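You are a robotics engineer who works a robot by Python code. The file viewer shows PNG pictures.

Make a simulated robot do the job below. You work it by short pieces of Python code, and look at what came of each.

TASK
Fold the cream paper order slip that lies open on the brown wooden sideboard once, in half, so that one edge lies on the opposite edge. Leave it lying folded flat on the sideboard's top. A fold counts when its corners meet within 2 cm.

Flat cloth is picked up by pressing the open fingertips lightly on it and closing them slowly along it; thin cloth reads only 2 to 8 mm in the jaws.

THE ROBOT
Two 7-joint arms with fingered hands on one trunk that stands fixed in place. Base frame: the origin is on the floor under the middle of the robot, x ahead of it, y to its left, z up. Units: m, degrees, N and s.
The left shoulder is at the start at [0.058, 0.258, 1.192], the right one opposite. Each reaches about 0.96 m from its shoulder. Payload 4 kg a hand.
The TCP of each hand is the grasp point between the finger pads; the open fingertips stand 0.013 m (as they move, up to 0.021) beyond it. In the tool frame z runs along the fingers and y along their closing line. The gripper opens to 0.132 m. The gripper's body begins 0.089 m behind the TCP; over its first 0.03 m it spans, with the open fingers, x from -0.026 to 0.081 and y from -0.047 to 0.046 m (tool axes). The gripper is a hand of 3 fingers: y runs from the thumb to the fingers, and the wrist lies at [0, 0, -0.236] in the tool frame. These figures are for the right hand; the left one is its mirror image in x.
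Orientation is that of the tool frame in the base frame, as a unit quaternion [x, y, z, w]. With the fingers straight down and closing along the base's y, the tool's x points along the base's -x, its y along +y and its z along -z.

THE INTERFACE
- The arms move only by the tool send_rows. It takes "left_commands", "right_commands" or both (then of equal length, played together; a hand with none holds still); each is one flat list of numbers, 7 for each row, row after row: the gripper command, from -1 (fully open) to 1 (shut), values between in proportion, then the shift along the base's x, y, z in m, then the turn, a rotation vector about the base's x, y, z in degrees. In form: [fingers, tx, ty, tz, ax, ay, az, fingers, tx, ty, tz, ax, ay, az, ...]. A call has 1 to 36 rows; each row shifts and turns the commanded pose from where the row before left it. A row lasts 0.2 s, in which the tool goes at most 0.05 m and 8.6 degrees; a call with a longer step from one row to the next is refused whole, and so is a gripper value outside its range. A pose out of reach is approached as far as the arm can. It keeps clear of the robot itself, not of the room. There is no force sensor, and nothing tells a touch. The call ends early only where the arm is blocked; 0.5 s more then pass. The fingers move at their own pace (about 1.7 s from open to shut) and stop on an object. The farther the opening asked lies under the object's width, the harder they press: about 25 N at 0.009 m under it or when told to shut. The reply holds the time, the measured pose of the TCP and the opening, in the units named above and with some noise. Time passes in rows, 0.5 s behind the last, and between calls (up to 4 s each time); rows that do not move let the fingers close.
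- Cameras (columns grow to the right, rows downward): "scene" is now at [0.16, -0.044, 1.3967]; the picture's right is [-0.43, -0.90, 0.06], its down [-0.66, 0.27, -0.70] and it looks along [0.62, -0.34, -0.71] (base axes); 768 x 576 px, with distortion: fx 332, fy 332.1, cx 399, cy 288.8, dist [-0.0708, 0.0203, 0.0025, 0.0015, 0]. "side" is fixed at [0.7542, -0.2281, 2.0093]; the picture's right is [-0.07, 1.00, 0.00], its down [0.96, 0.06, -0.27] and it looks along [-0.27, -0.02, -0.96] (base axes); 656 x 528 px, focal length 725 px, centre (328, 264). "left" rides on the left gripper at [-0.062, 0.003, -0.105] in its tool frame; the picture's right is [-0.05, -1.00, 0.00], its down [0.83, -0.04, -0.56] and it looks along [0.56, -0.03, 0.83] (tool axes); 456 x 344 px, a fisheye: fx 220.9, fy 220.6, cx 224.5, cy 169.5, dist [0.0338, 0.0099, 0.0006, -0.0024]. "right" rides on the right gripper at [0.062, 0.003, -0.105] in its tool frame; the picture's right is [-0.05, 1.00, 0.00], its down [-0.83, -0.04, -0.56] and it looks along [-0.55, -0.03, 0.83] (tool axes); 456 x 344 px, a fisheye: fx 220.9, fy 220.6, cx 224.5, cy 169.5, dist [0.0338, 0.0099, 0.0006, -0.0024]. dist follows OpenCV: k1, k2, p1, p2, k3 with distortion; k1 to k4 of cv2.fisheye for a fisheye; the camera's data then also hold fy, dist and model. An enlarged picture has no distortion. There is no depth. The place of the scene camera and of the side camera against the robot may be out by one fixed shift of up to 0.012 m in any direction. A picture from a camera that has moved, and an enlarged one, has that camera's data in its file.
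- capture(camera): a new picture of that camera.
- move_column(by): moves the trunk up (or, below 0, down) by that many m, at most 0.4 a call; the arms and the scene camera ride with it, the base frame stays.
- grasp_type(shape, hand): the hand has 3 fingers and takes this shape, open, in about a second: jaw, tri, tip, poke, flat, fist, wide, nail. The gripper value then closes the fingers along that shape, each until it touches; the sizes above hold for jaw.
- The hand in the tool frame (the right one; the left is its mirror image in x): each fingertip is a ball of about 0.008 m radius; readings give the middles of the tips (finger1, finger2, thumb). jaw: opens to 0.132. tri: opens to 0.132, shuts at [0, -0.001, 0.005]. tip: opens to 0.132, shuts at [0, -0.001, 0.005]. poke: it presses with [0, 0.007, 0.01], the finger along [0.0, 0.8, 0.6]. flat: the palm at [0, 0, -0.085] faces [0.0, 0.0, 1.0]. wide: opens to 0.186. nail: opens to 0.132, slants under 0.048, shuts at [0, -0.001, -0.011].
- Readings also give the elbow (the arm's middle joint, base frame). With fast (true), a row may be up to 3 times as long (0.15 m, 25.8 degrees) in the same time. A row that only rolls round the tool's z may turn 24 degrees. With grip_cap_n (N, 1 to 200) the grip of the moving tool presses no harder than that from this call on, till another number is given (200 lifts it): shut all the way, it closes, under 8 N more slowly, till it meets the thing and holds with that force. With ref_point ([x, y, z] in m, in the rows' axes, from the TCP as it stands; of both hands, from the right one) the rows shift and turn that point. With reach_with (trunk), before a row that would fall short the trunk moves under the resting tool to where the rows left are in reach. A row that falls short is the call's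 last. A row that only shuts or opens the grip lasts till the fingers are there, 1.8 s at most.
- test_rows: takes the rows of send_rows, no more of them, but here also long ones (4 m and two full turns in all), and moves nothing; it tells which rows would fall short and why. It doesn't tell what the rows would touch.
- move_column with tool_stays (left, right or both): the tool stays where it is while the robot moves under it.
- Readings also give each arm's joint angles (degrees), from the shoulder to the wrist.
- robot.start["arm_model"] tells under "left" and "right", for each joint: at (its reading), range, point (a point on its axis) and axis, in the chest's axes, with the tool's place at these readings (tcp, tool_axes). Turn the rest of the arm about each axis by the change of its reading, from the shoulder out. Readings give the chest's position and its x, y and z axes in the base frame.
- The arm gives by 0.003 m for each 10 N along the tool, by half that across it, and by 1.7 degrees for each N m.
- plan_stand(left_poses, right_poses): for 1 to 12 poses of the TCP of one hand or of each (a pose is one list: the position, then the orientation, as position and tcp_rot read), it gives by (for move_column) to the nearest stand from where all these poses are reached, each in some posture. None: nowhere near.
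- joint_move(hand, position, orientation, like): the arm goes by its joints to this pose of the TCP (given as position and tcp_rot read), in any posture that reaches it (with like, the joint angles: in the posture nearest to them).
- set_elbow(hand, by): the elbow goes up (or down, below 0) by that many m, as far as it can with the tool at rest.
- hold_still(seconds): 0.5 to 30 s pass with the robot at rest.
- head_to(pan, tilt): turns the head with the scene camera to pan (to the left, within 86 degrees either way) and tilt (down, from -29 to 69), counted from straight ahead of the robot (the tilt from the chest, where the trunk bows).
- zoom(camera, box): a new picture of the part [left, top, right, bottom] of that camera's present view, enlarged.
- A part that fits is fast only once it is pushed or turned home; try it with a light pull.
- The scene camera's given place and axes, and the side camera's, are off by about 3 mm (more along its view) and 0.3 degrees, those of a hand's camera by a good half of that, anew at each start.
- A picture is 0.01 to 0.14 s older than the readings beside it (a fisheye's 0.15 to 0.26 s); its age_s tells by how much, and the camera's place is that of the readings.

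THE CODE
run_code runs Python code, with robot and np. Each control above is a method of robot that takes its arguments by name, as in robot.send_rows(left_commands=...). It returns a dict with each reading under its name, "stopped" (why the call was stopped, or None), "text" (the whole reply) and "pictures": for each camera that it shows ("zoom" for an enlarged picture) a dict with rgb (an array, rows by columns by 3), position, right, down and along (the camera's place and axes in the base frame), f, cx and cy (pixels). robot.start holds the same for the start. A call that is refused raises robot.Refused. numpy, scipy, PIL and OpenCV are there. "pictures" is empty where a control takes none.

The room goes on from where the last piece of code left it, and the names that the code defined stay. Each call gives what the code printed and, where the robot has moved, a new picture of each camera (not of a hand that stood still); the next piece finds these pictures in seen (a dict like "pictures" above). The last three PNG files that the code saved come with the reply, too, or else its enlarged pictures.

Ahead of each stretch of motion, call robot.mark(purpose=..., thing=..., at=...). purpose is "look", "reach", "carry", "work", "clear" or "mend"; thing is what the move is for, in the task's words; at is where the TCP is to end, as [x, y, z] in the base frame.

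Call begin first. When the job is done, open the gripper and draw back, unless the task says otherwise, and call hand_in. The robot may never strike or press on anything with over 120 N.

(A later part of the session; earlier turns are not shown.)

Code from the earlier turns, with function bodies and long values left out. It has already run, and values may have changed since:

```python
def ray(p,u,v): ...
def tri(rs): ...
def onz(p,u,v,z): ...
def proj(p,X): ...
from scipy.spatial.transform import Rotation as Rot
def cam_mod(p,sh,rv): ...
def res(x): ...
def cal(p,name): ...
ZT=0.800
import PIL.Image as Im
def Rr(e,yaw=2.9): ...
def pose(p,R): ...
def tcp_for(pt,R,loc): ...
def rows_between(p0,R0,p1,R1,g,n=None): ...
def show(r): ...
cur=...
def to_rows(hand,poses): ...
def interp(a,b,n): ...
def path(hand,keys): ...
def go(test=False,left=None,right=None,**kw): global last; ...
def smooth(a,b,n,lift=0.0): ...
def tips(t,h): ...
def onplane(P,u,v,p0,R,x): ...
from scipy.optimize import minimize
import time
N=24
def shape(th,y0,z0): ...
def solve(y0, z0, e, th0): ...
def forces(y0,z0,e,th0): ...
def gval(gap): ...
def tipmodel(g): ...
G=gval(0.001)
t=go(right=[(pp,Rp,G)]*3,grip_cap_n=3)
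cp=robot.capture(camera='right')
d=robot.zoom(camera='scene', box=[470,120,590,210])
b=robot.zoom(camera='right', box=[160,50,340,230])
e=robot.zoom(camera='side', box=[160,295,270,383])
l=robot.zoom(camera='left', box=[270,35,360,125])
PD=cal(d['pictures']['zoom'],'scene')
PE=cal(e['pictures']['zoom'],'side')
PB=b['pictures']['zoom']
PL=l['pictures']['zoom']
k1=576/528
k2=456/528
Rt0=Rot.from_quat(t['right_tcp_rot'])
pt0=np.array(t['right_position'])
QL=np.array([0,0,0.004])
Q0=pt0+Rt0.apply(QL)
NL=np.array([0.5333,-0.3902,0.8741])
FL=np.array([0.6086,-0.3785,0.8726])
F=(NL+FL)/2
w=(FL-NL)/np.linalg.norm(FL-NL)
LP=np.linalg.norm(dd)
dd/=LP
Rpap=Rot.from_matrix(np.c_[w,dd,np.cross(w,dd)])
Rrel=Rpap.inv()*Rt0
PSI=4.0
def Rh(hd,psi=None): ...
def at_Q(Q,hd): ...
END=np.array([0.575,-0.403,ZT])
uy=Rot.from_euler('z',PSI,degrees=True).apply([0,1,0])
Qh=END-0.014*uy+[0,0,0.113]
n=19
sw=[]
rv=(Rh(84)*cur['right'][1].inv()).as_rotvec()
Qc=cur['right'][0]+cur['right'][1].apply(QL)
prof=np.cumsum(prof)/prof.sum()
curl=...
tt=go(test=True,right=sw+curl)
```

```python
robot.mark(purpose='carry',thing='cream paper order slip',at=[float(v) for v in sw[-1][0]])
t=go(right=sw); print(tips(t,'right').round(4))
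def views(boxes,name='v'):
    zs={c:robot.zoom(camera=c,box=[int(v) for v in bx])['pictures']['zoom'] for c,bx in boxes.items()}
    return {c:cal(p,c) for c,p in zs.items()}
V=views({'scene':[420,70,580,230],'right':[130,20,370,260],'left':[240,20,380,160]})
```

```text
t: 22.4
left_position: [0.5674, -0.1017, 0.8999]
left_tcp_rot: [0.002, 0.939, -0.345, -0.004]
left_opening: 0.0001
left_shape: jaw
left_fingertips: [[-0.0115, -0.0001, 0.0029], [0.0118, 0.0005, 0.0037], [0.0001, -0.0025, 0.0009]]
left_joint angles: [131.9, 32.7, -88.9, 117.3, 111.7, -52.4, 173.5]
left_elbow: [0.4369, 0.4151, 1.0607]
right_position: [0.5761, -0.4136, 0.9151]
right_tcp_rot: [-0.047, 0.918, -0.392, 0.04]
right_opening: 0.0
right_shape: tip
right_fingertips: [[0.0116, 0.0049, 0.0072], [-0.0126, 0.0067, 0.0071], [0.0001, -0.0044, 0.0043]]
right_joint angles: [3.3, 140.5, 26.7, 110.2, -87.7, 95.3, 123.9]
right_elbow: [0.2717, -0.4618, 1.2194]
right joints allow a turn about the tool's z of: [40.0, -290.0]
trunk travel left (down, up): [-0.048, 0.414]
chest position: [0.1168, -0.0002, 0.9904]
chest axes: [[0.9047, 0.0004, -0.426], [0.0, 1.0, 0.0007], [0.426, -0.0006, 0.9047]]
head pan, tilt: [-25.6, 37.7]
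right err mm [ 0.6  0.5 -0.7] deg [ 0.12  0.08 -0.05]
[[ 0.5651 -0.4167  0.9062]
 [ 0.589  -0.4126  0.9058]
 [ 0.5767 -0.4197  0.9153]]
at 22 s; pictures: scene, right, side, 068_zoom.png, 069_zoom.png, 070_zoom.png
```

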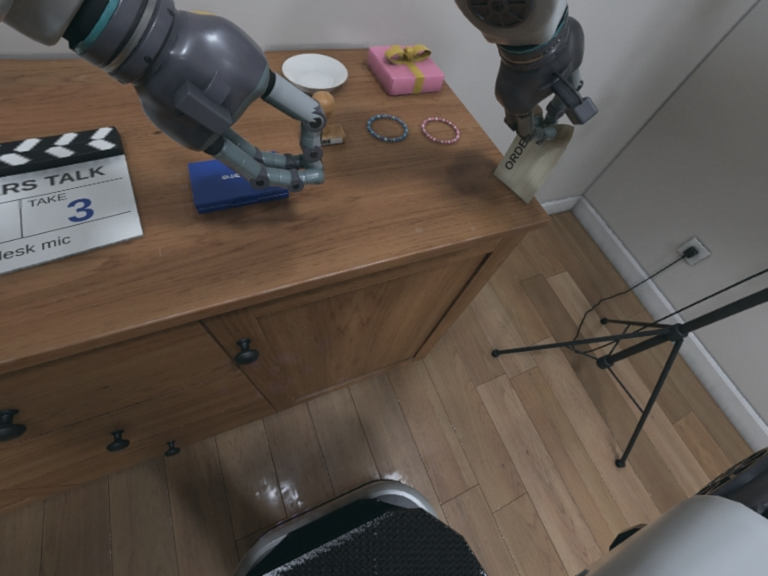

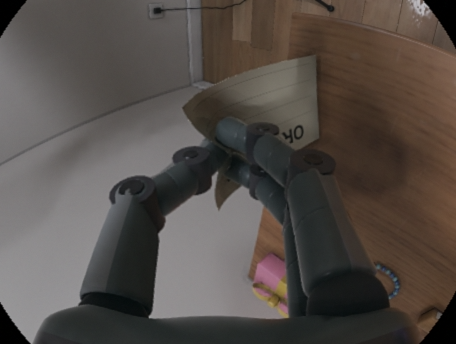

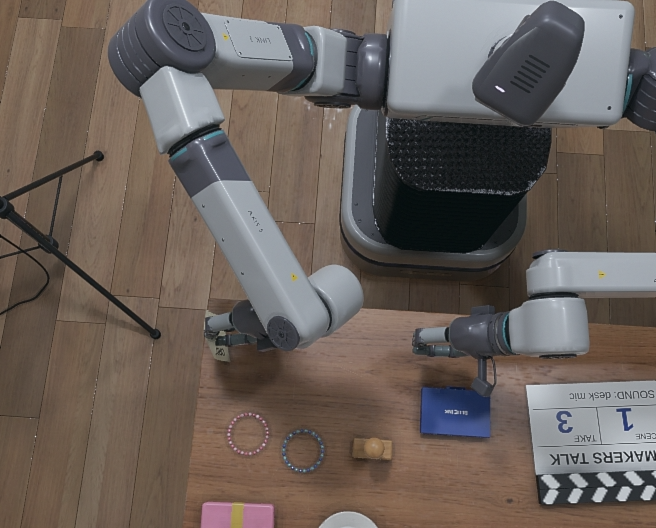

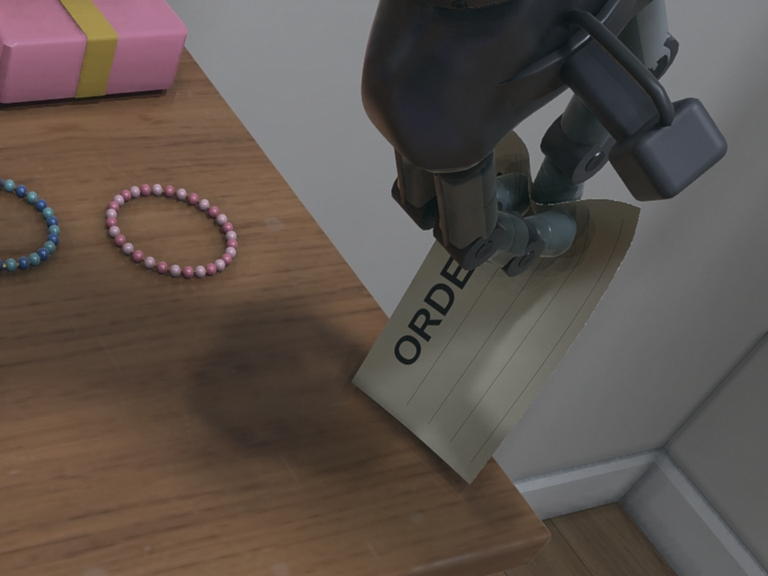

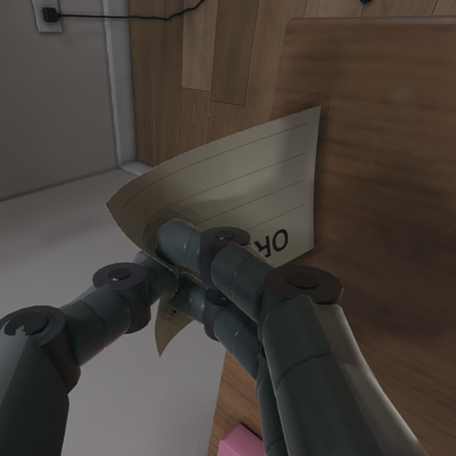

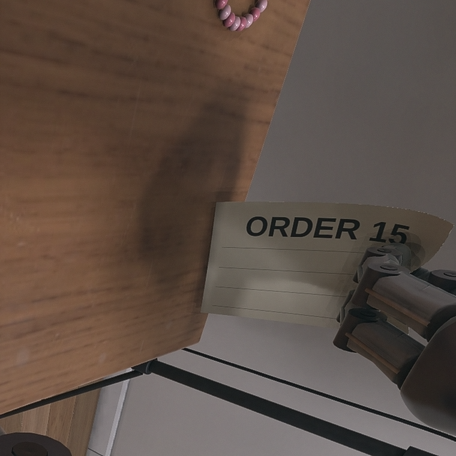

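```python
def T(V,**obs):
    X,rs=tri([ray(V[c],*u) for c,u in obs.items()]); return X.round(4),rs
print('NL',T(V,scene=(470,484),right=(321,106),left=(201,312)))
print('FL',T(V,scene=(352,381),right=(314,247),left=(217,202)))
print('NR',T(V,scene=(640,208),right=(106,204)))
print('FR',T(V,scene=(513,130),right=(160,358),left=(454,225)))
print(sw[-1][0]+sw[-1][1].apply(QL))
```

```text
NL (array([ 0.531 , -0.4203,  0.806 ]), [0.0005, 0.0017, 0.0021])
FL (array([ 0.6046, -0.4026,  0.8019]), [0.0007, 0.0014, 0.002])
NR (array([ 0.5467, -0.4269,  0.9307]), [0.0002, 0.0002])
FR (array([ 0.6048, -0.4081,  0.926 ]), [0.0035, 0.0033, 0.0017])
[ 0.57597659 -0.4169659   0.913     ]
at 22 s; pictures: none, as the robot has not moved
```

```python
Rt0=Rot.from_quat(t['right_tcp_rot']);Q0=np.array(t['right_position'])+Rt0.apply(QL)
NL=np.array([0.531,-0.4203,0.806]);FL=np.array([0.6046,-0.4026,0.8019]);F=(NL+FL)/2
w=(FL-NL)/np.linalg.norm(FL-NL);dd=F-Q0;print(dd@w);dd=dd-(dd@w)*w;LP=np.linalg.norm(dd);dd/=LP;print(LP)
Rpap=Rot.from_matrix(np.c_[w,dd,np.cross(w,dd)]);Rrel=Rpap.inv()*Rt0
PSI=11.0;uy=Rot.from_euler('z',PSI,degrees=True).apply([0,1,0]);wx=np.array([uy[1],-uy[0],0])
END=np.array([0.573,-0.408,ZT])
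curl=[at_Q(END+y*uy+[0,0,h],hd) for y,h,hd in [(-.006,.111,86),(-.002,.107,85),(.002,.105,81),(.004,.102,75),(.005,.098,68),(.005,.092,60),(.005,.086,52),(.005,.079,44),(.005,.072,37)]]
tt=go(test=True,right=curl)
robot.mark(purpose='work',thing='cream paper order slip',at=[float(v) for v in curl[-1][0]])
t=go(right=curl); print(tips(t,'right').round(4))
V=views({'scene':[430,90,570,230],'right':[130,20,370,260],'left':[240,20,380,160]})
```

```text
-0.0014536636271896821
0.10884954113000565
every row is in reach
right fingertips at the last pose, as now bent (base frame): [[0.56, -0.398, 0.87], [0.584, -0.395, 0.869], [0.573, -0.406, 0.871]]
t: 24.7
left_position: [0.5673, -0.102, 0.9]
left_tcp_rot: [0.002, 0.939, -0.344, -0.004]
left_opening: 0.0001
left_shape: jaw
left_fingertips: [[-0.0115, -0.0001, 0.0029], [0.0118, 0.0005, 0.0037], [0.0001, -0.0025, 0.0009]]
left_joint angles: [131.9, 32.8, -88.9, 117.4, 111.7, -52.4, 173.4]
left_elbow: [0.4369, 0.4151, 1.0607]
right_position: [0.5732, -0.4034, 0.8773]
right_tcp_rot: [-0.024, 0.999, 0.025, -0.017]
right_opening: 0.0
right_shape: tip
right_fingertips: [[0.0116, 0.0049, 0.0072], [-0.0126, 0.0057, 0.0075], [0.0008, -0.0042, 0.0065]]
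right_joint angles: [0.3, 113.1, 30.2, 97.5, -65.7, 91.6, 105.7]
right_elbow: [0.2339, -0.5634, 1.099]
right joints allow a turn about the tool's z of: [80.0, -280.0]
trunk travel left (down, up): [-0.048, 0.414]
chest position: [0.1167, -0.0002, 0.9905]
chest axes: [[0.9049, 0.0007, -0.4257], [0.0, 1.0, 0.0016], [0.4257, -0.0014, 0.9049]]
head pan, tilt: [-25.6, 37.7]
right err mm [ 1.  -0.1  1.3] deg [-0.01  0.13  0.15]
[[ 0.5611 -0.3987  0.8707]
 [ 0.5852 -0.3967  0.8697]
 [ 0.5724 -0.4073  0.8706]]
at 25 s; pictures: scene, right, side, 074_zoom.png, 075_zoom.png, 076_zoom.png
```

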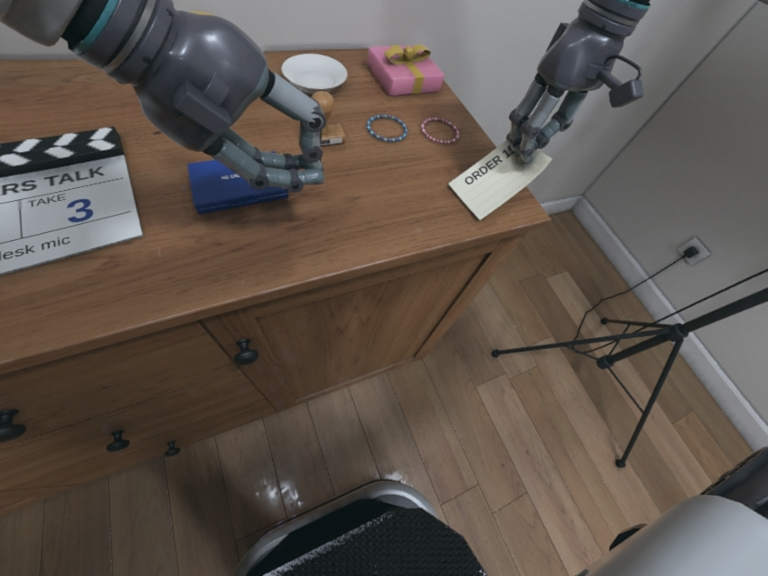

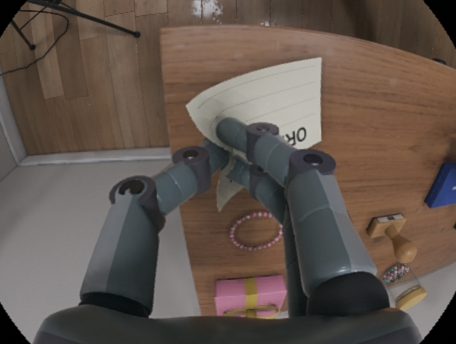

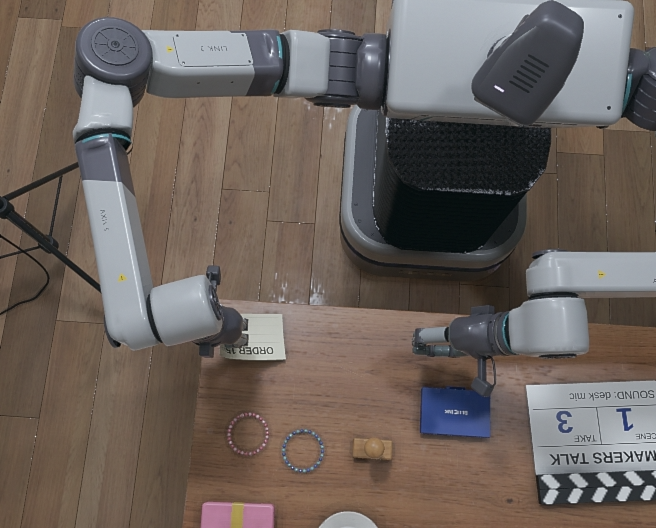

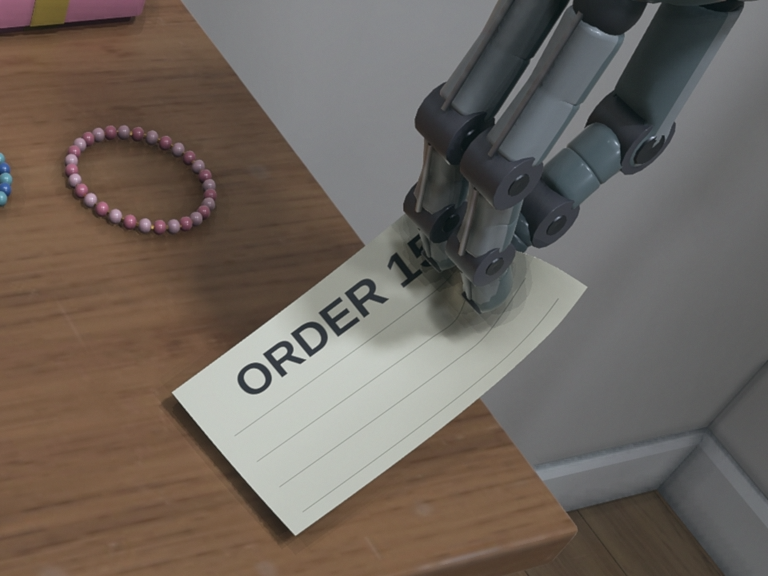

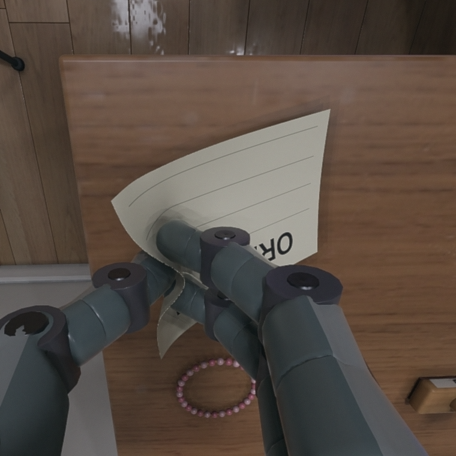

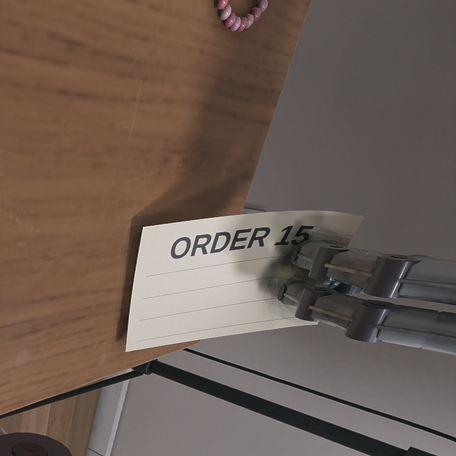

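```python
print('NL',T(V,scene=(295,535),right=(330,109),left=(126,352)))
print('FL',T(V,scene=(172,393),right=(317,252),left=(142,226)))
print('NR',T(V,scene=(588,288),right=(110,202)))
print('FR',T(V,right=(159,359),left=(365,217)))
Lf=0.109;ds=Lf/N
def eval_path(P,offs=(-20,0,20)):
    for off in offs:
        th=-np.radians(np.linspace(P[0][2],P[0][2]+45,N));out=[]
        for y0,h,hd in P:
            th,Fy,Vv=forces(y0,h,hd+off,th); out.append('%5.2f/%4.0f'%(Fy/Vv,Vv))
        print(off,' '.join(out))
eval_path([(.045,.097,95),(.06,.085,92),(.07,.07,87),(.07,.06,80),(.065,.05,70),(.058,.044,58),(.05,.04,46),(.04,.035,34),(.03,.03,22),(.022,.022,12),(.017,.013,8)])
eval_path([(.045,.097,95),(.06,.085,92),(.07,.07,87),(.065,.06,80),(.055,.05,70),(.045,.045,58),(.035,.04,46),(.027,.035,34),(.022,.03,22),(.019,.022,12),(.017,.013,8)])
```

```text
NL (array([ 0.519 , -0.3206,  0.8099]), [0.001, 0.0001, 0.0011])
FL (array([ 0.5943, -0.3083,  0.8086]), [0.0012, 0.0003, 0.0013])
NR (array([ 0.5415, -0.4204,  0.8848]), [0.0002, 0.0002])
FR (array([ 0.6047, -0.4066,  0.8859]), [0.0007, 0.0007])
-20 -0.64/-2490 -1.26/-930 -4.25/-195  2.29/ 193 -0.13/ 792 -0.31/1734 -0.23/2406 -0.11/2973  0.01/3057  0.14/3338  0.26/3760
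0 -0.37/ 491 -0.40/ 382 -0.46/ 386 -0.64/ 466 -0.70/1548 -0.51/2773 -0.35/3525 -0.19/4079 -0.05/4057  0.09/4256  0.23/4619
20 -0.54/1507 -0.82/1000 -1.13/ 713 -1.13/ 958 -0.81/2442 -0.57/3899 -0.38/4745 -0.21/5219 -0.07/5102  0.08/5196  0.24/5485
-20 -0.64/-2490 -1.26/-930 -4.25/-195  0.18/ 382 -0.46/1573 -0.33/2347 -0.19/2780 -0.07/2885  0.03/2863  0.14/3186  0.26/3760
0 -0.37/ 491 -0.40/ 382 -0.46/ 386 -0.83/ 796 -0.60/2434 -0.40/3308 -0.24/3728 -0.12/3762 -0.02/3729  0.10/4062  0.23/4619
20 -0.54/1507 -0.82/1000 -1.13/ 713 -1.01/1374 -0.62/3386 -0.41/4303 -0.25/4667 -0.12/4708 -0.03/4613  0.10/4951  0.24/5485
at 25 s; pictures: none, as the robot has not moved
```

```python
P=[(.062,.088,95),(.072,.076,90),(.079,.064,86),(.080,.056,79),(.078,.050,71),(.074,.046,63),(.069,.043,55),(.062,.041,47),(.054,.039,39),(.046,.037,31),(.038,.034,24),(.031,.030,18),(.025,.024,14),(.021,.018,11),(.018,.012,10)]
eval_path(P,offs=(-15,0,15))
END=np.array([0.577,-0.428,ZT])
Qc=cur['right'][0]+cur['right'][1].apply(QL)
Q1_=END+.010*uy+[0,0,.114]
up=[]
n=9;prof=np.r_[0.6,np.ones(n-2),0.7];prof=np.cumsum(prof)/prof.sum()
for u in prof:
    hd=37+(98-37)*u
    Q=Qc+(Q1_-Qc)*np.array([u,u,np.sin(min(1,u*1.25)*np.pi/2)]); up.append(at_Q(Q,hd))
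    print(round(hd),Q.round(3),round(Q[2]-LP*np.sin(np.radians(hd))-ZT,4))
drag=[at_Q(END+y*uy+[0,0,h],hd) for y,h,hd in [(.016,.108,98),(.026,.104,98),(.038,.099,98),(.050,.093,97),(.061,.086,95),(.071,.076,91),(.077,.066,86),(.080,.056,79),(.078,.050,71),(.074,.046,63)]]
roll=[at_Q(END+y*uy+[0,0,h],hd) for y,h,hd in P[6:]]
for p,R,g in drag: print((p+R.apply([0,0,-.236])).round(3),(p+R.apply([0,.04,-.042])).round(3))
tt=go(test=True,right=up+drag+roll)
```

```text
-15 -0.82/-8371 -1.41/-1795 -2.48/-798 -5.56/-268 21.83/  51  2.30/ 324  0.24/ 897 -0.15/1630 -0.19/2255 -0.14/2602 -0.07/2895  0.00/3130  0.09/3547  0.17/3898  0.26/4224
0 -0.91/-1662 -2.27/-287 -11.45/ -51  3.59/ 128  1.07/ 283 -0.26/ 813 -0.46/1601 -0.43/2465 -0.34/3131 -0.24/3451 -0.14/3677 -0.05/3891  0.06/4293  0.15/4607  0.25/4888
15 -0.65/ 512 -0.76/ 440 -0.74/ 361 -0.68/ 364 -0.81/ 688 -0.80/1447 -0.68/2431 -0.54/3400 -0.39/4099 -0.28/4326 -0.17/4529 -0.07/4679  0.04/5010  0.15/5305  0.25/5548
41 [ 0.572 -0.404  0.878] 0.0059
49 [ 0.573 -0.406  0.888] 0.0057
56 [ 0.573 -0.408  0.896] 0.0059
63 [ 0.573 -0.41   0.904] 0.0062
71 [ 0.574 -0.411  0.909] 0.0064
78 [ 0.574 -0.413  0.913] 0.0062
86 [ 0.574 -0.415  0.914] 0.0055
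93 [ 0.575 -0.417  0.914] 0.0053
98 [ 0.575 -0.418  0.914] 0.0062
[ 0.541 -0.212  1.036] [ 0.569 -0.352  0.899]
[ 0.539 -0.202  1.032] [ 0.567 -0.342  0.895]
[ 0.536 -0.19   1.027] [ 0.565 -0.331  0.89 ]
[ 0.534 -0.181  1.024] [ 0.563 -0.319  0.885]
[ 0.533 -0.174  1.024] [ 0.561 -0.308  0.88 ]
[ 0.533 -0.175  1.027] [ 0.559 -0.298  0.874]
[ 0.535 -0.182  1.033] [ 0.558 -0.292  0.87 ]
[ 0.538 -0.201  1.043] [ 0.557 -0.29   0.867]
[ 0.544 -0.23   1.056] [ 0.558 -0.294  0.869]
[ 0.55  -0.263  1.067] [ 0.559 -0.301  0.873]
every row is in reach
right fingertips at the last pose, as now bent (base frame): [[0.562, -0.404, 0.813], [0.586, -0.402, 0.812], [0.574, -0.412, 0.809]]
at 25 s; pictures: scene, side
```

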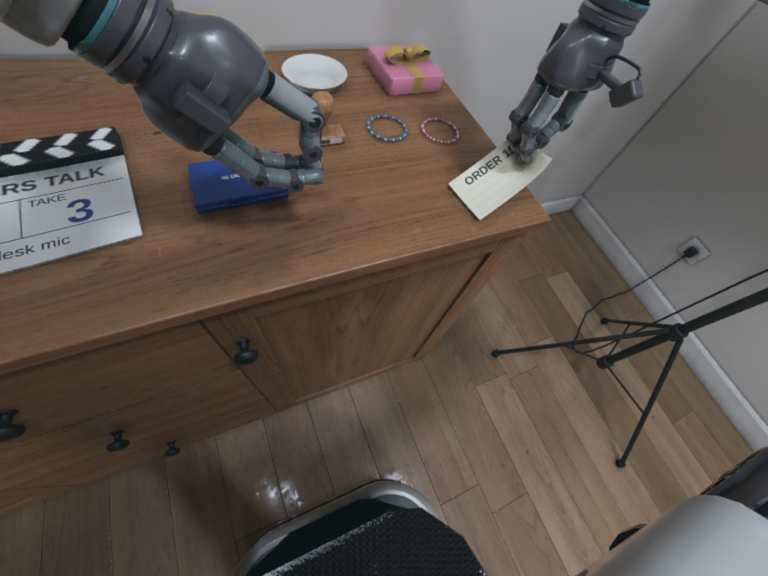

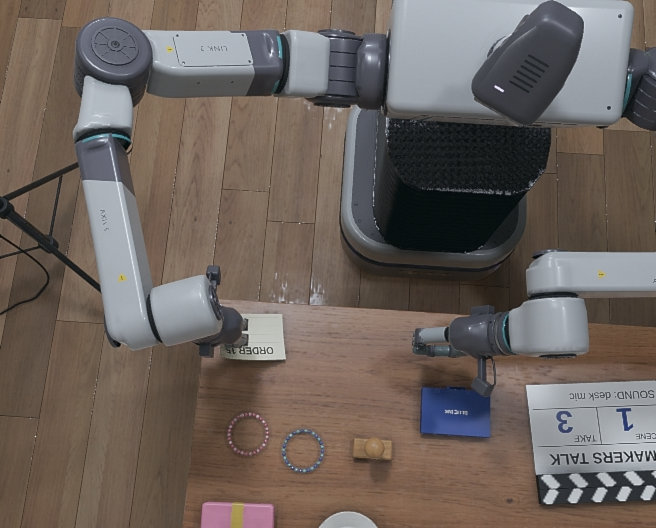

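```python
seq=up+drag[:8]
robot.mark(purpose='mend',thing='cream paper order slip',at=[float(v) for v in seq[-1][0]])
t=go(right=seq); print(tips(t,'right').round(4))
V=views({'scene':[420,90,570,240],'right':[110,20,350,260],'left':[240,20,380,160]})
```

```text
t: 28.7
left_position: [0.5673, -0.1004, 0.9003]
left_tcp_rot: [0.001, 0.939, -0.344, -0.004]
left_opening: 0.0001
left_shape: jaw
left_fingertips: [[-0.0115, -0.0001, 0.0029], [0.0118, 0.0005, 0.0037], [0.0001, -0.0025, 0.0009]]
left_joint angles: [131.6, 32.6, -89.1, 117.3, 111.6, -52.2, 173.4]
left_elbow: [0.4377, 0.4149, 1.064]
right_position: [0.5625, -0.3465, 0.8575]
right_tcp_rot: [-0.018, 0.943, -0.33, 0.043]
right_opening: 0.0
right_shape: tip
right_fingertips: [[0.0116, 0.0049, 0.0072], [-0.0117, 0.0067, 0.0071], [-0.0007, -0.0046, 0.0051]]
right_joint angles: [-10.9, 136.7, 40.3, 112.8, -87.2, 97.6, 138.0]
right_elbow: [0.32, -0.4759, 1.1744]
right joints allow a turn about the tool's z of: [30.0, -310.0]
trunk travel left (down, up): [-0.048, 0.414]
chest position: [0.1167, 0.0004, 0.9915]
chest axes: [[0.9059, 0.0005, -0.4234], [-0.0001, 1.0, 0.001], [0.4234, -0.0009, 0.9059]]
head pan, tilt: [-25.6, 37.7]
right err mm [ 1.2  0.5 -1.6] deg [-0.04  0.3  -0.03]
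[[ 0.5516 -0.3479  0.848 ]
 [ 0.5748 -0.3449  0.8486]
 [ 0.5637 -0.3532  0.8564]]
at 29 s; pictures: scene, right, side, 081_zoom.png, 082_zoom.png, 083_zoom.png
```

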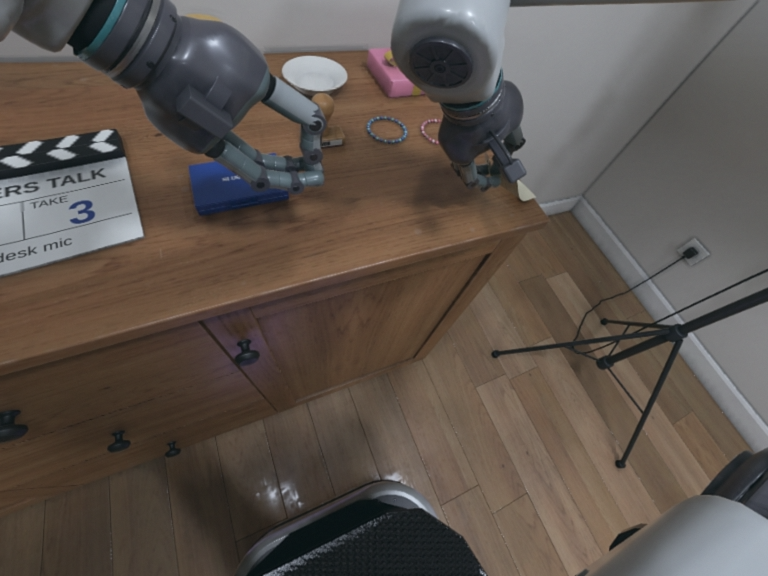

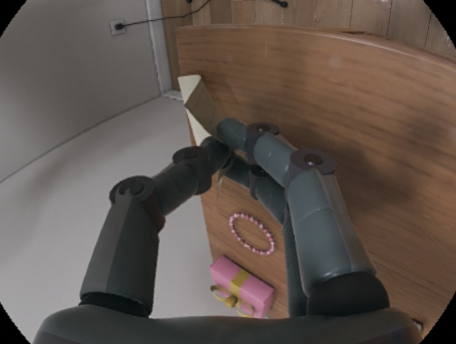

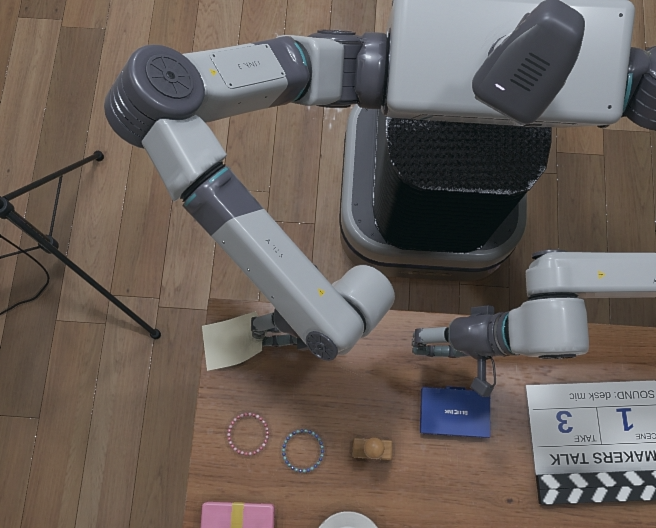

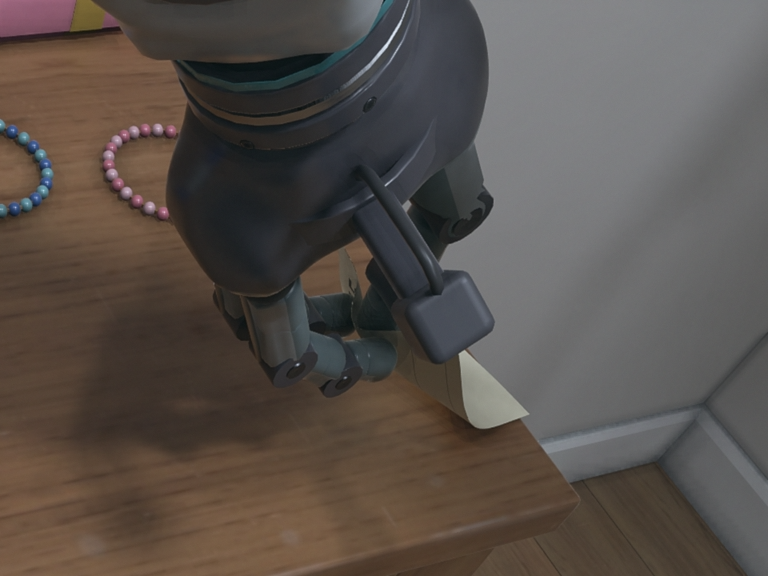

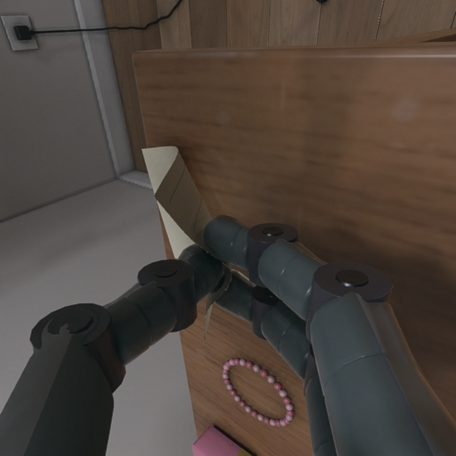

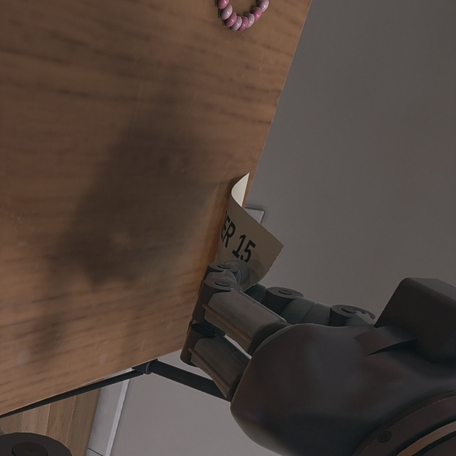

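```python
print('NL',T(V,scene=(529,413),right=(142,150)))
print('NR',T(V,right=(155,195),scene=(459,352)))
print('FR',T(V,scene=(343,249),left=(283,245),right=(206,343)))
print('FL',onz(V['left'],248,173,ZT+.001))
V2=views({'side':[180,290,290,378],'right':[160,60,260,160],'scene':[470,140,550,220]})
```

```text
NL (array([ 0.5453, -0.4506,  0.8006]), [0.0034, 0.0034])
NR (array([ 0.5297, -0.3599,  0.8694]), [0.0012, 0.0012])
FR (array([ 0.5905, -0.3468,  0.8675]), [0.001, 0.0016, 0.0018])
FL [ 0.61987363 -0.43295179  0.801     ]
at 29 s; pictures: 085_zoom.png, 086_zoom.png, 087_zoom.png
```

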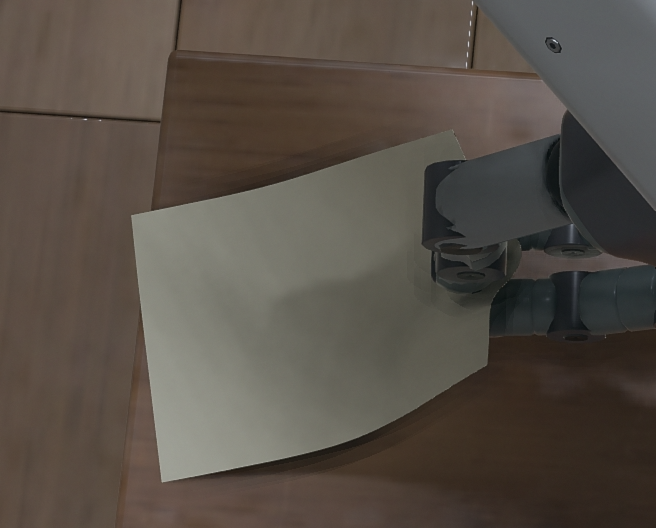

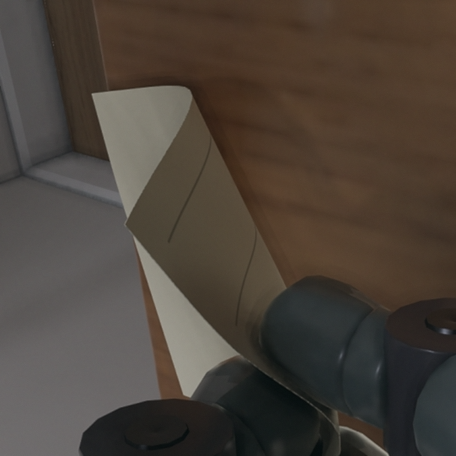

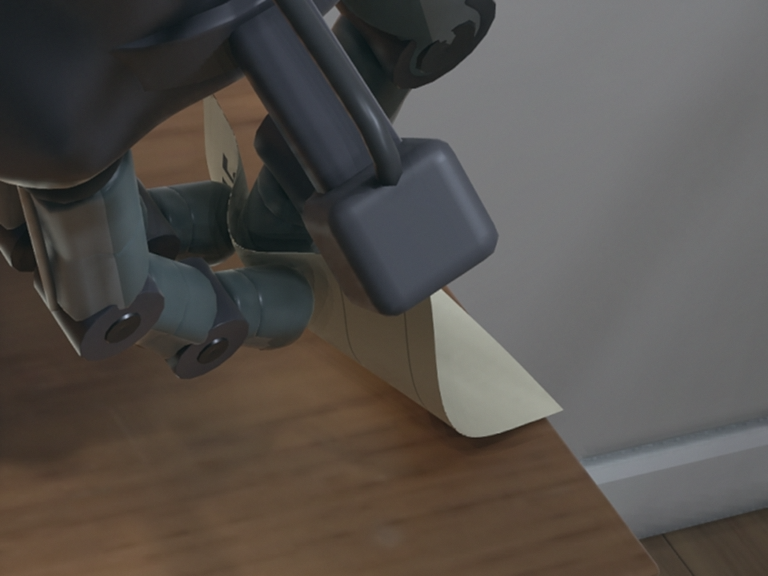

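```python
print('NL',onz(V2['side'],131.5,215,ZT+.001).round(4),'FL',onz(V2['side'],162,482.5,ZT+.001).round(4))
N=18;Lf=0.114;ds=Lf/N
Lm=np.tril(np.ones((N,N)))
def solve2(y0,z0,hd,th0,ks):
    tc=-np.radians(hd);d0=np.radians(40);k=ks*2.3/d0/N
    def E(th):
        d=np.diff(th); g=np.zeros(N); g[1:]+=d; g[:-1]-=d
        de=tc-th[0]
        if de<0: e_,m=k*de*de,2*k*de
        elif de<d0: e_,m=.5*k*de*de,k*de
        else: e_,m=.5*k*de*de+k*(de-d0)**2,k*de+2*k*(de-d0)
        g[0]-=m
        return 0.5*(d@d)+e_, g
    cons=[dict(type='eq',fun=lambda th:np.array([y0/ds+np.cos(th).sum(),z0/ds+np.sin(th).sum()]),jac=lambda th:np.array([-np.sin(th),np.cos(th)])),
          dict(type='ineq',fun=lambda th:(z0/ds+np.cumsum(np.sin(th)))[:-1],jac=lambda th:(Lm*np.cos(th))[:-1])]
    s_=minimize(E,th0,jac=True,constraints=cons,method='SLSQP',options=dict(maxiter=300,ftol=1e-12))
    return s_.x,s_.fun
def f2(y0,z0,hd,th0,ks):
    th,E0=solve2(y0,z0,hd,th0,ks);h=2e-4
    Fy=(solve2(y0+h,z0,hd,th,ks)[1]-E0)/h/ds;Fz=(solve2(y0,z0+h,hd,th,ks)[1]-E0)/h/ds
    return th,Fy,-Fz
def simu(P,mu,ks,ye=-0.446):
    th=-np.radians(np.linspace(119,172,N));out=[]
    for yq,h,hd in P:
        ye=max(ye,yq-np.sqrt(0.1125**2-h*h))
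        for it in range(80):
            th,Fy,Vv=f2(yq-ye,h,hd,th,ks)
            if Vv>0 and abs(Fy)<=mu*Vv: break
            ye+=0.0015*np.sign(Fy)
            if yq-ye<-0.01: return out+['SNAP']
        out.append('%.0f(%.1f)'%(ye*1000,Fy/max(Vv,1)))
    return out
PA_=[(-.338,.050,72),(-.328,.047,64),(-.320,.044,56),(-.316,.041,48),(-.316,.038,40),(-.319,.036,32),(-.325,.034,24),(-.333,.033,16),(-.343,.032,8),(-.354,.030,1),(-.365,.027,-4),(-.375,.022,-7),(-.382,.016,-8),(-.386,.012,-8)]
t0=time.time()
for mu in (.15,.3,.6):
    for ks in (1,2.5): print(mu,ks,' '.join(simu(PA_,mu,ks)))
print(time.time()-t0)
```

```text
NL [ 0.5471 -0.4549  0.801 ] FL [ 0.6215 -0.4379  0.801 ]
0.15 1 -433(-0.2) -421(0.1) -412(0.9) -409(-0.2) -409(-0.2) -411(-0.1) -417(0.0) -423(-0.1) -432(-0.1) -442(-0.1) -456(-0.1) -471(-0.1) -484(-0.1) -493(-0.3)
0.15 2.5 -425(0.1) -415(0.0) -406(-0.1) -403(0.0) -403(-0.0) -404(-0.1) -410(-0.1) -415(-0.1) -416(-0.1) -416(-0.1) -416(0.0) -416(0.1) SNAP
0.3 1 -431(-0.2) -421(0.1) -412(-0.2) -408(-0.2) -408(-0.2) -411(-0.1) -415(-0.2) -421(-0.3) -429(-0.3) -429(-0.3) -429(-0.1) -429(0.1) -429(0.2) -429(0.3)
0.3 2.5 -425(0.1) -415(0.0) -407(0.2) -403(0.0) -403(-0.0) -403(-0.2) -403(-0.3) -403(-0.2) -403(-0.1) -403(-0.0) -403(0.1) -403(0.2) -403(0.2) -403(0.3)
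0.6 1 -433(0.4) -421(0.1) -412(-0.2) -409(0.5) -409(0.4) -409(-0.3) -409(-0.5) -409(-0.4) -409(-0.2) -409(-0.1) -409(0.1) -409(0.2) -409(0.3) -409(0.3)
0.6 2.5 -425(0.1) -415(0.0) -407(0.2) -404(0.5) -404(0.3) -404(-0.1) -404(-0.3) -404(-0.2) -404(-0.1) -404(-0.0) -404(0.1) -404(0.2) -404(0.2) -404(0.3)
10.081161499023438
at 29 s; pictures: none, as the robot has not moved
```

```python
def Qof(y,h): return np.array([0.5618-0.21*(y+0.3495),y,ZT+h])
seq=[at_Q(Qof(y,h),hd) for y,h,hd in PA_[:9]]
tt=go(test=True,right=seq+[at_Q(Qof(y,h),hd) for y,h,hd in PA_[9:]])
robot.mark(purpose='work',thing='cream paper order slip',at=[float(v) for v in seq[-1][0]])
t=go(right=seq); print(tips(t,'right').round(4))
V=views({'scene':[420,120,550,230],'right':[110,20,350,260],'side':[180,280,310,385]})
```

```text
every row is in reach
right fingertips at the last pose, as now bent (base frame): [[0.558, -0.381, 0.815], [0.582, -0.377, 0.814], [0.57, -0.387, 0.809]]
t: 30.9
left_position: [0.5671, -0.1006, 0.9006]
left_tcp_rot: [0.002, 0.939, -0.344, -0.005]
left_opening: 0.0001
left_shape: jaw
left_fingertips: [[-0.0115, -0.0001, 0.0029], [0.0118, 0.0005, 0.0037], [0.0001, -0.0025, 0.0009]]
left_joint angles: [131.7, 32.8, -88.9, 117.4, 111.7, -52.3, 173.4]
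left_elbow: [0.4377, 0.4149, 1.064]
right_position: [0.5619, -0.3453, 0.8365]
right_tcp_rot: [-0.026, 0.96, 0.272, -0.06]
right_opening: 0.0
right_shape: tip
right_fingertips: [[0.0116, 0.0049, 0.0072], [-0.0124, 0.0059, 0.0062], [0.0, -0.0041, 0.0064]]
right_joint angles: [-20.1, 102.5, 42.8, 96.6, -49.3, 86.0, 99.6]
right_elbow: [0.2305, -0.5854, 1.0298]
right joints allow a turn about the tool's z of: [70.0, -270.0]
trunk travel left (down, up): [-0.048, 0.414]
chest position: [0.1168, -0.0012, 0.9916]
chest axes: [[0.9054, 0.0008, -0.4246], [-0.0001, 1.0, 0.0017], [0.4246, -0.0016, 0.9054]]
head pan, tilt: [-25.6, 37.7]
right err mm [ 1.  -0.2  1.1] deg [0.13 0.24 0.21]
[[ 0.5494 -0.3384  0.8342]
 [ 0.5733 -0.336   0.8331]
 [ 0.5611 -0.3455  0.8289]]
at 31 s; pictures: scene, right, side, 090_zoom.png, 091_zoom.png, 092_zoom.png
```

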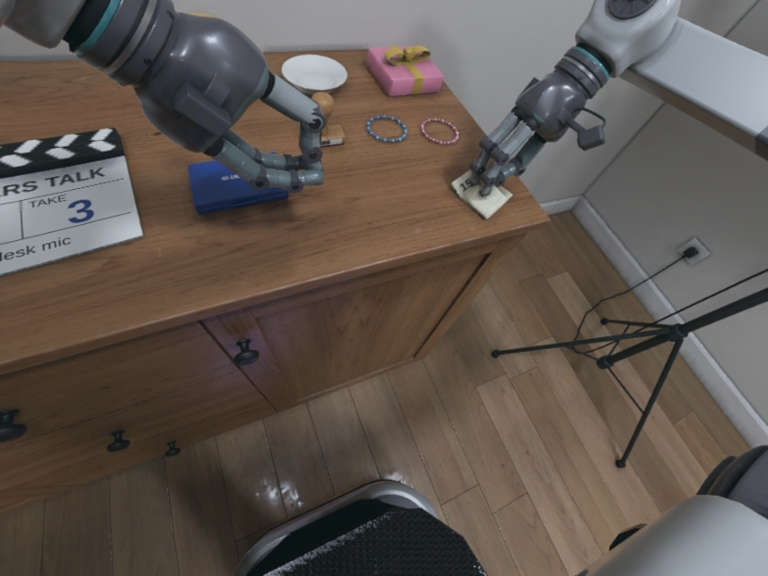

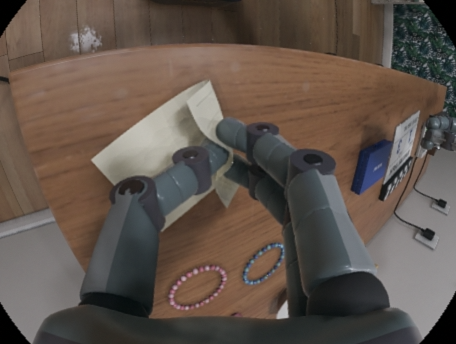

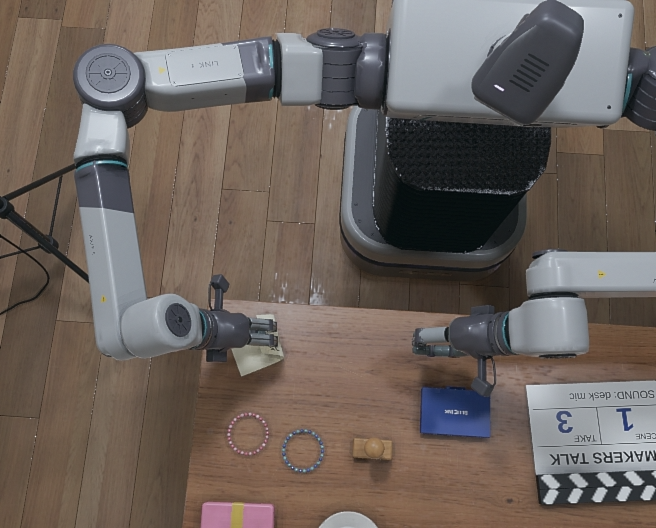

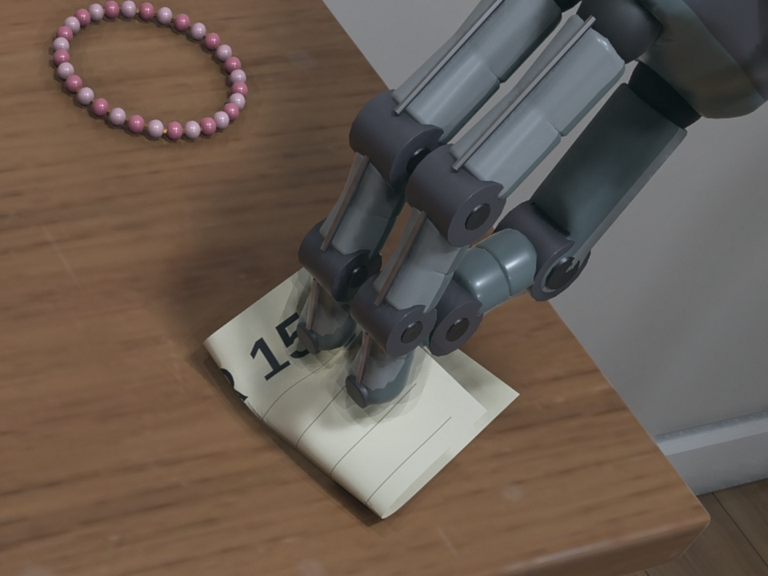

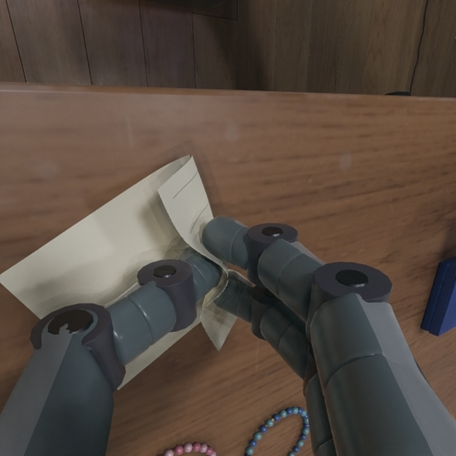

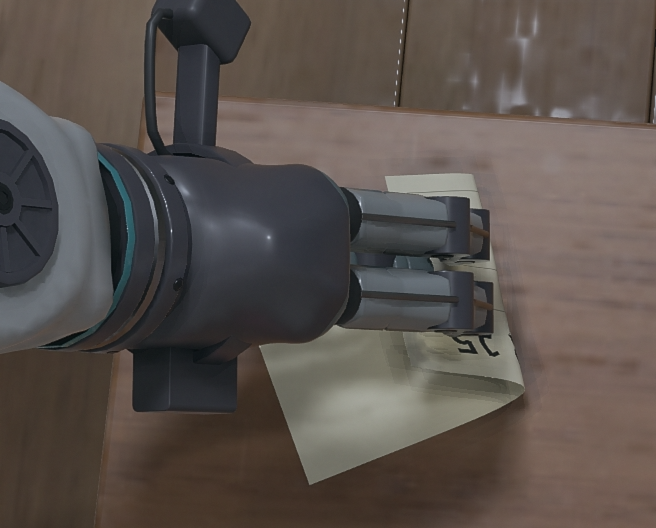

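```python
print('NL',T(V,scene=(520,395),right=(-1,276)),onz(V['scene'],520,395,ZT+.001).round(4))
print('FL',onz(V['side'],309.5,485,ZT+.001).round(4))
print('NR',T(V,scene=(486,410),right=(159,190),side=(385,176)))
print('FR',T(V,right=(219,351),side=(409,370)))
print('apex near',T(V,scene=(384,518),right=(190,155),side=(472,173)))
print('apex far',T(V,scene=(204,343),side=(524,391)))
V2=views({'left':[265,35,355,125],'right':[70,60,260,250],'scene':[440,155,525,225]})
```

```text
NL (array([ 0.5562, -0.4115,  0.8033]), [0.0001, 0.0001]) [ 0.558  -0.4141  0.801 ]
FL [ 0.6272 -0.3805  0.801 ]
NR (array([ 0.5292, -0.3614,  0.8359]), [0.0002, 0.0003, 0.0002])
FR (array([ 0.5925, -0.3464,  0.8416]), [0.0008, 0.0008])
apex near (array([ 0.5211, -0.3358,  0.8078]), [0.0003, 0.0003, 0.0002])
apex far (array([ 0.5928, -0.3123,  0.8106]), [0.0003, 0.0003])
at 31 s; pictures: 094_zoom.png, 095_zoom.png, 096_zoom.png
```

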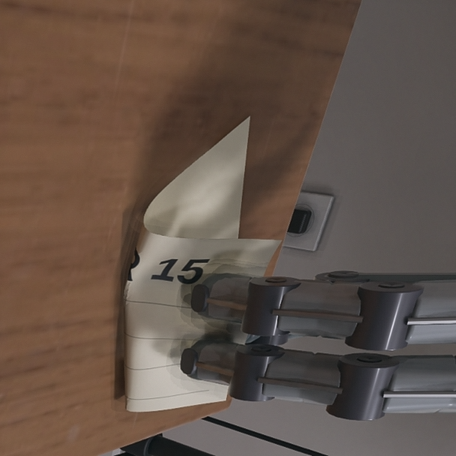

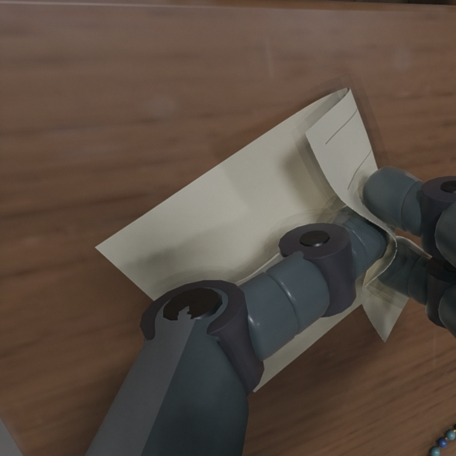

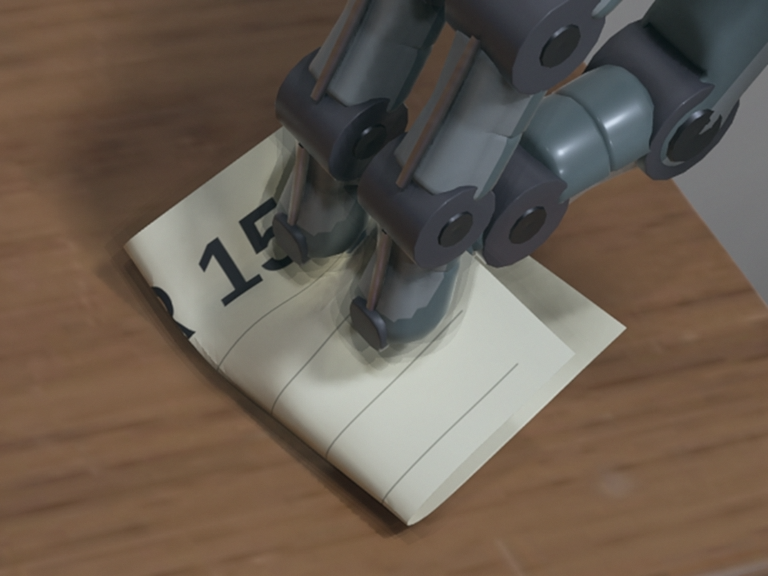

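```python
def atQ(Q,hd,psi,roll=0,g=None):
    R=Rot.from_euler('ZYX',[psi,roll,-hd],degrees=True)*Rrel
    return (np.array(Q)-R.apply(QL),R,G if g is None else g)
seq=[atQ([.5645,-.349,.832],4,14,1),atQ([.569,-.356,.831],0,17,2),atQ([.573,-.363,.830],-3,20,3)]
robot.mark(purpose='work',thing='cream paper order slip',at=[float(v) for v in seq[-1][0]])
t=go(right=seq); print(tips(t,'right').round(4))
V=views({'scene':[435,150,545,232],'right':[60,30,320,290],'side':[195,295,305,383]})
```

```text
t: 31.9
left_position: [0.5672, -0.1006, 0.9006]
left_tcp_rot: [0.002, 0.939, -0.344, -0.005]
left_opening: 0.0001
left_shape: jaw
left_fingertips: [[-0.0115, -0.0001, 0.0029], [0.0118, 0.0005, 0.0037], [0.0001, -0.0025, 0.0009]]
left_joint angles: [132.1, 32.8, -88.7, 117.5, 111.8, -52.5, 173.6]
left_elbow: [0.4365, 0.4162, 1.0661]
right_position: [0.575, -0.3644, 0.8339]
right_tcp_rot: [-0.089, 0.924, 0.35, -0.127]
right_opening: 0.0
right_shape: tip
right_fingertips: [[0.0116, 0.0049, 0.0072], [-0.0124, 0.0059, 0.0062], [0.0, -0.0041, 0.0064]]
right_joint angles: [-28.5, 109.2, 42.4, 83.5, -36.3, 94.3, 82.9]
right_elbow: [0.2697, -0.5693, 1.0314]
right joints allow a turn about the tool's z of: [120.0, -260.0]
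trunk travel left (down, up): [-0.048, 0.414]
chest position: [0.1188, -0.0014, 0.9881]
chest axes: [[0.9037, 0.0006, -0.4282], [0.0001, 1.0, 0.0016], [0.4282, -0.0015, 0.9037]]
head pan, tilt: [-25.6, 37.7]
right err mm [0.8 1.1 1. ] deg [0.26 0.31 0.17]
[[ 0.5614 -0.3592  0.834 ]
 [ 0.5845 -0.353   0.8312]
 [ 0.5734 -0.3634  0.8265]]
at 32 s; pictures: scene, right, side, 098_zoom.png, 099_zoom.png, 100_zoom.png
```

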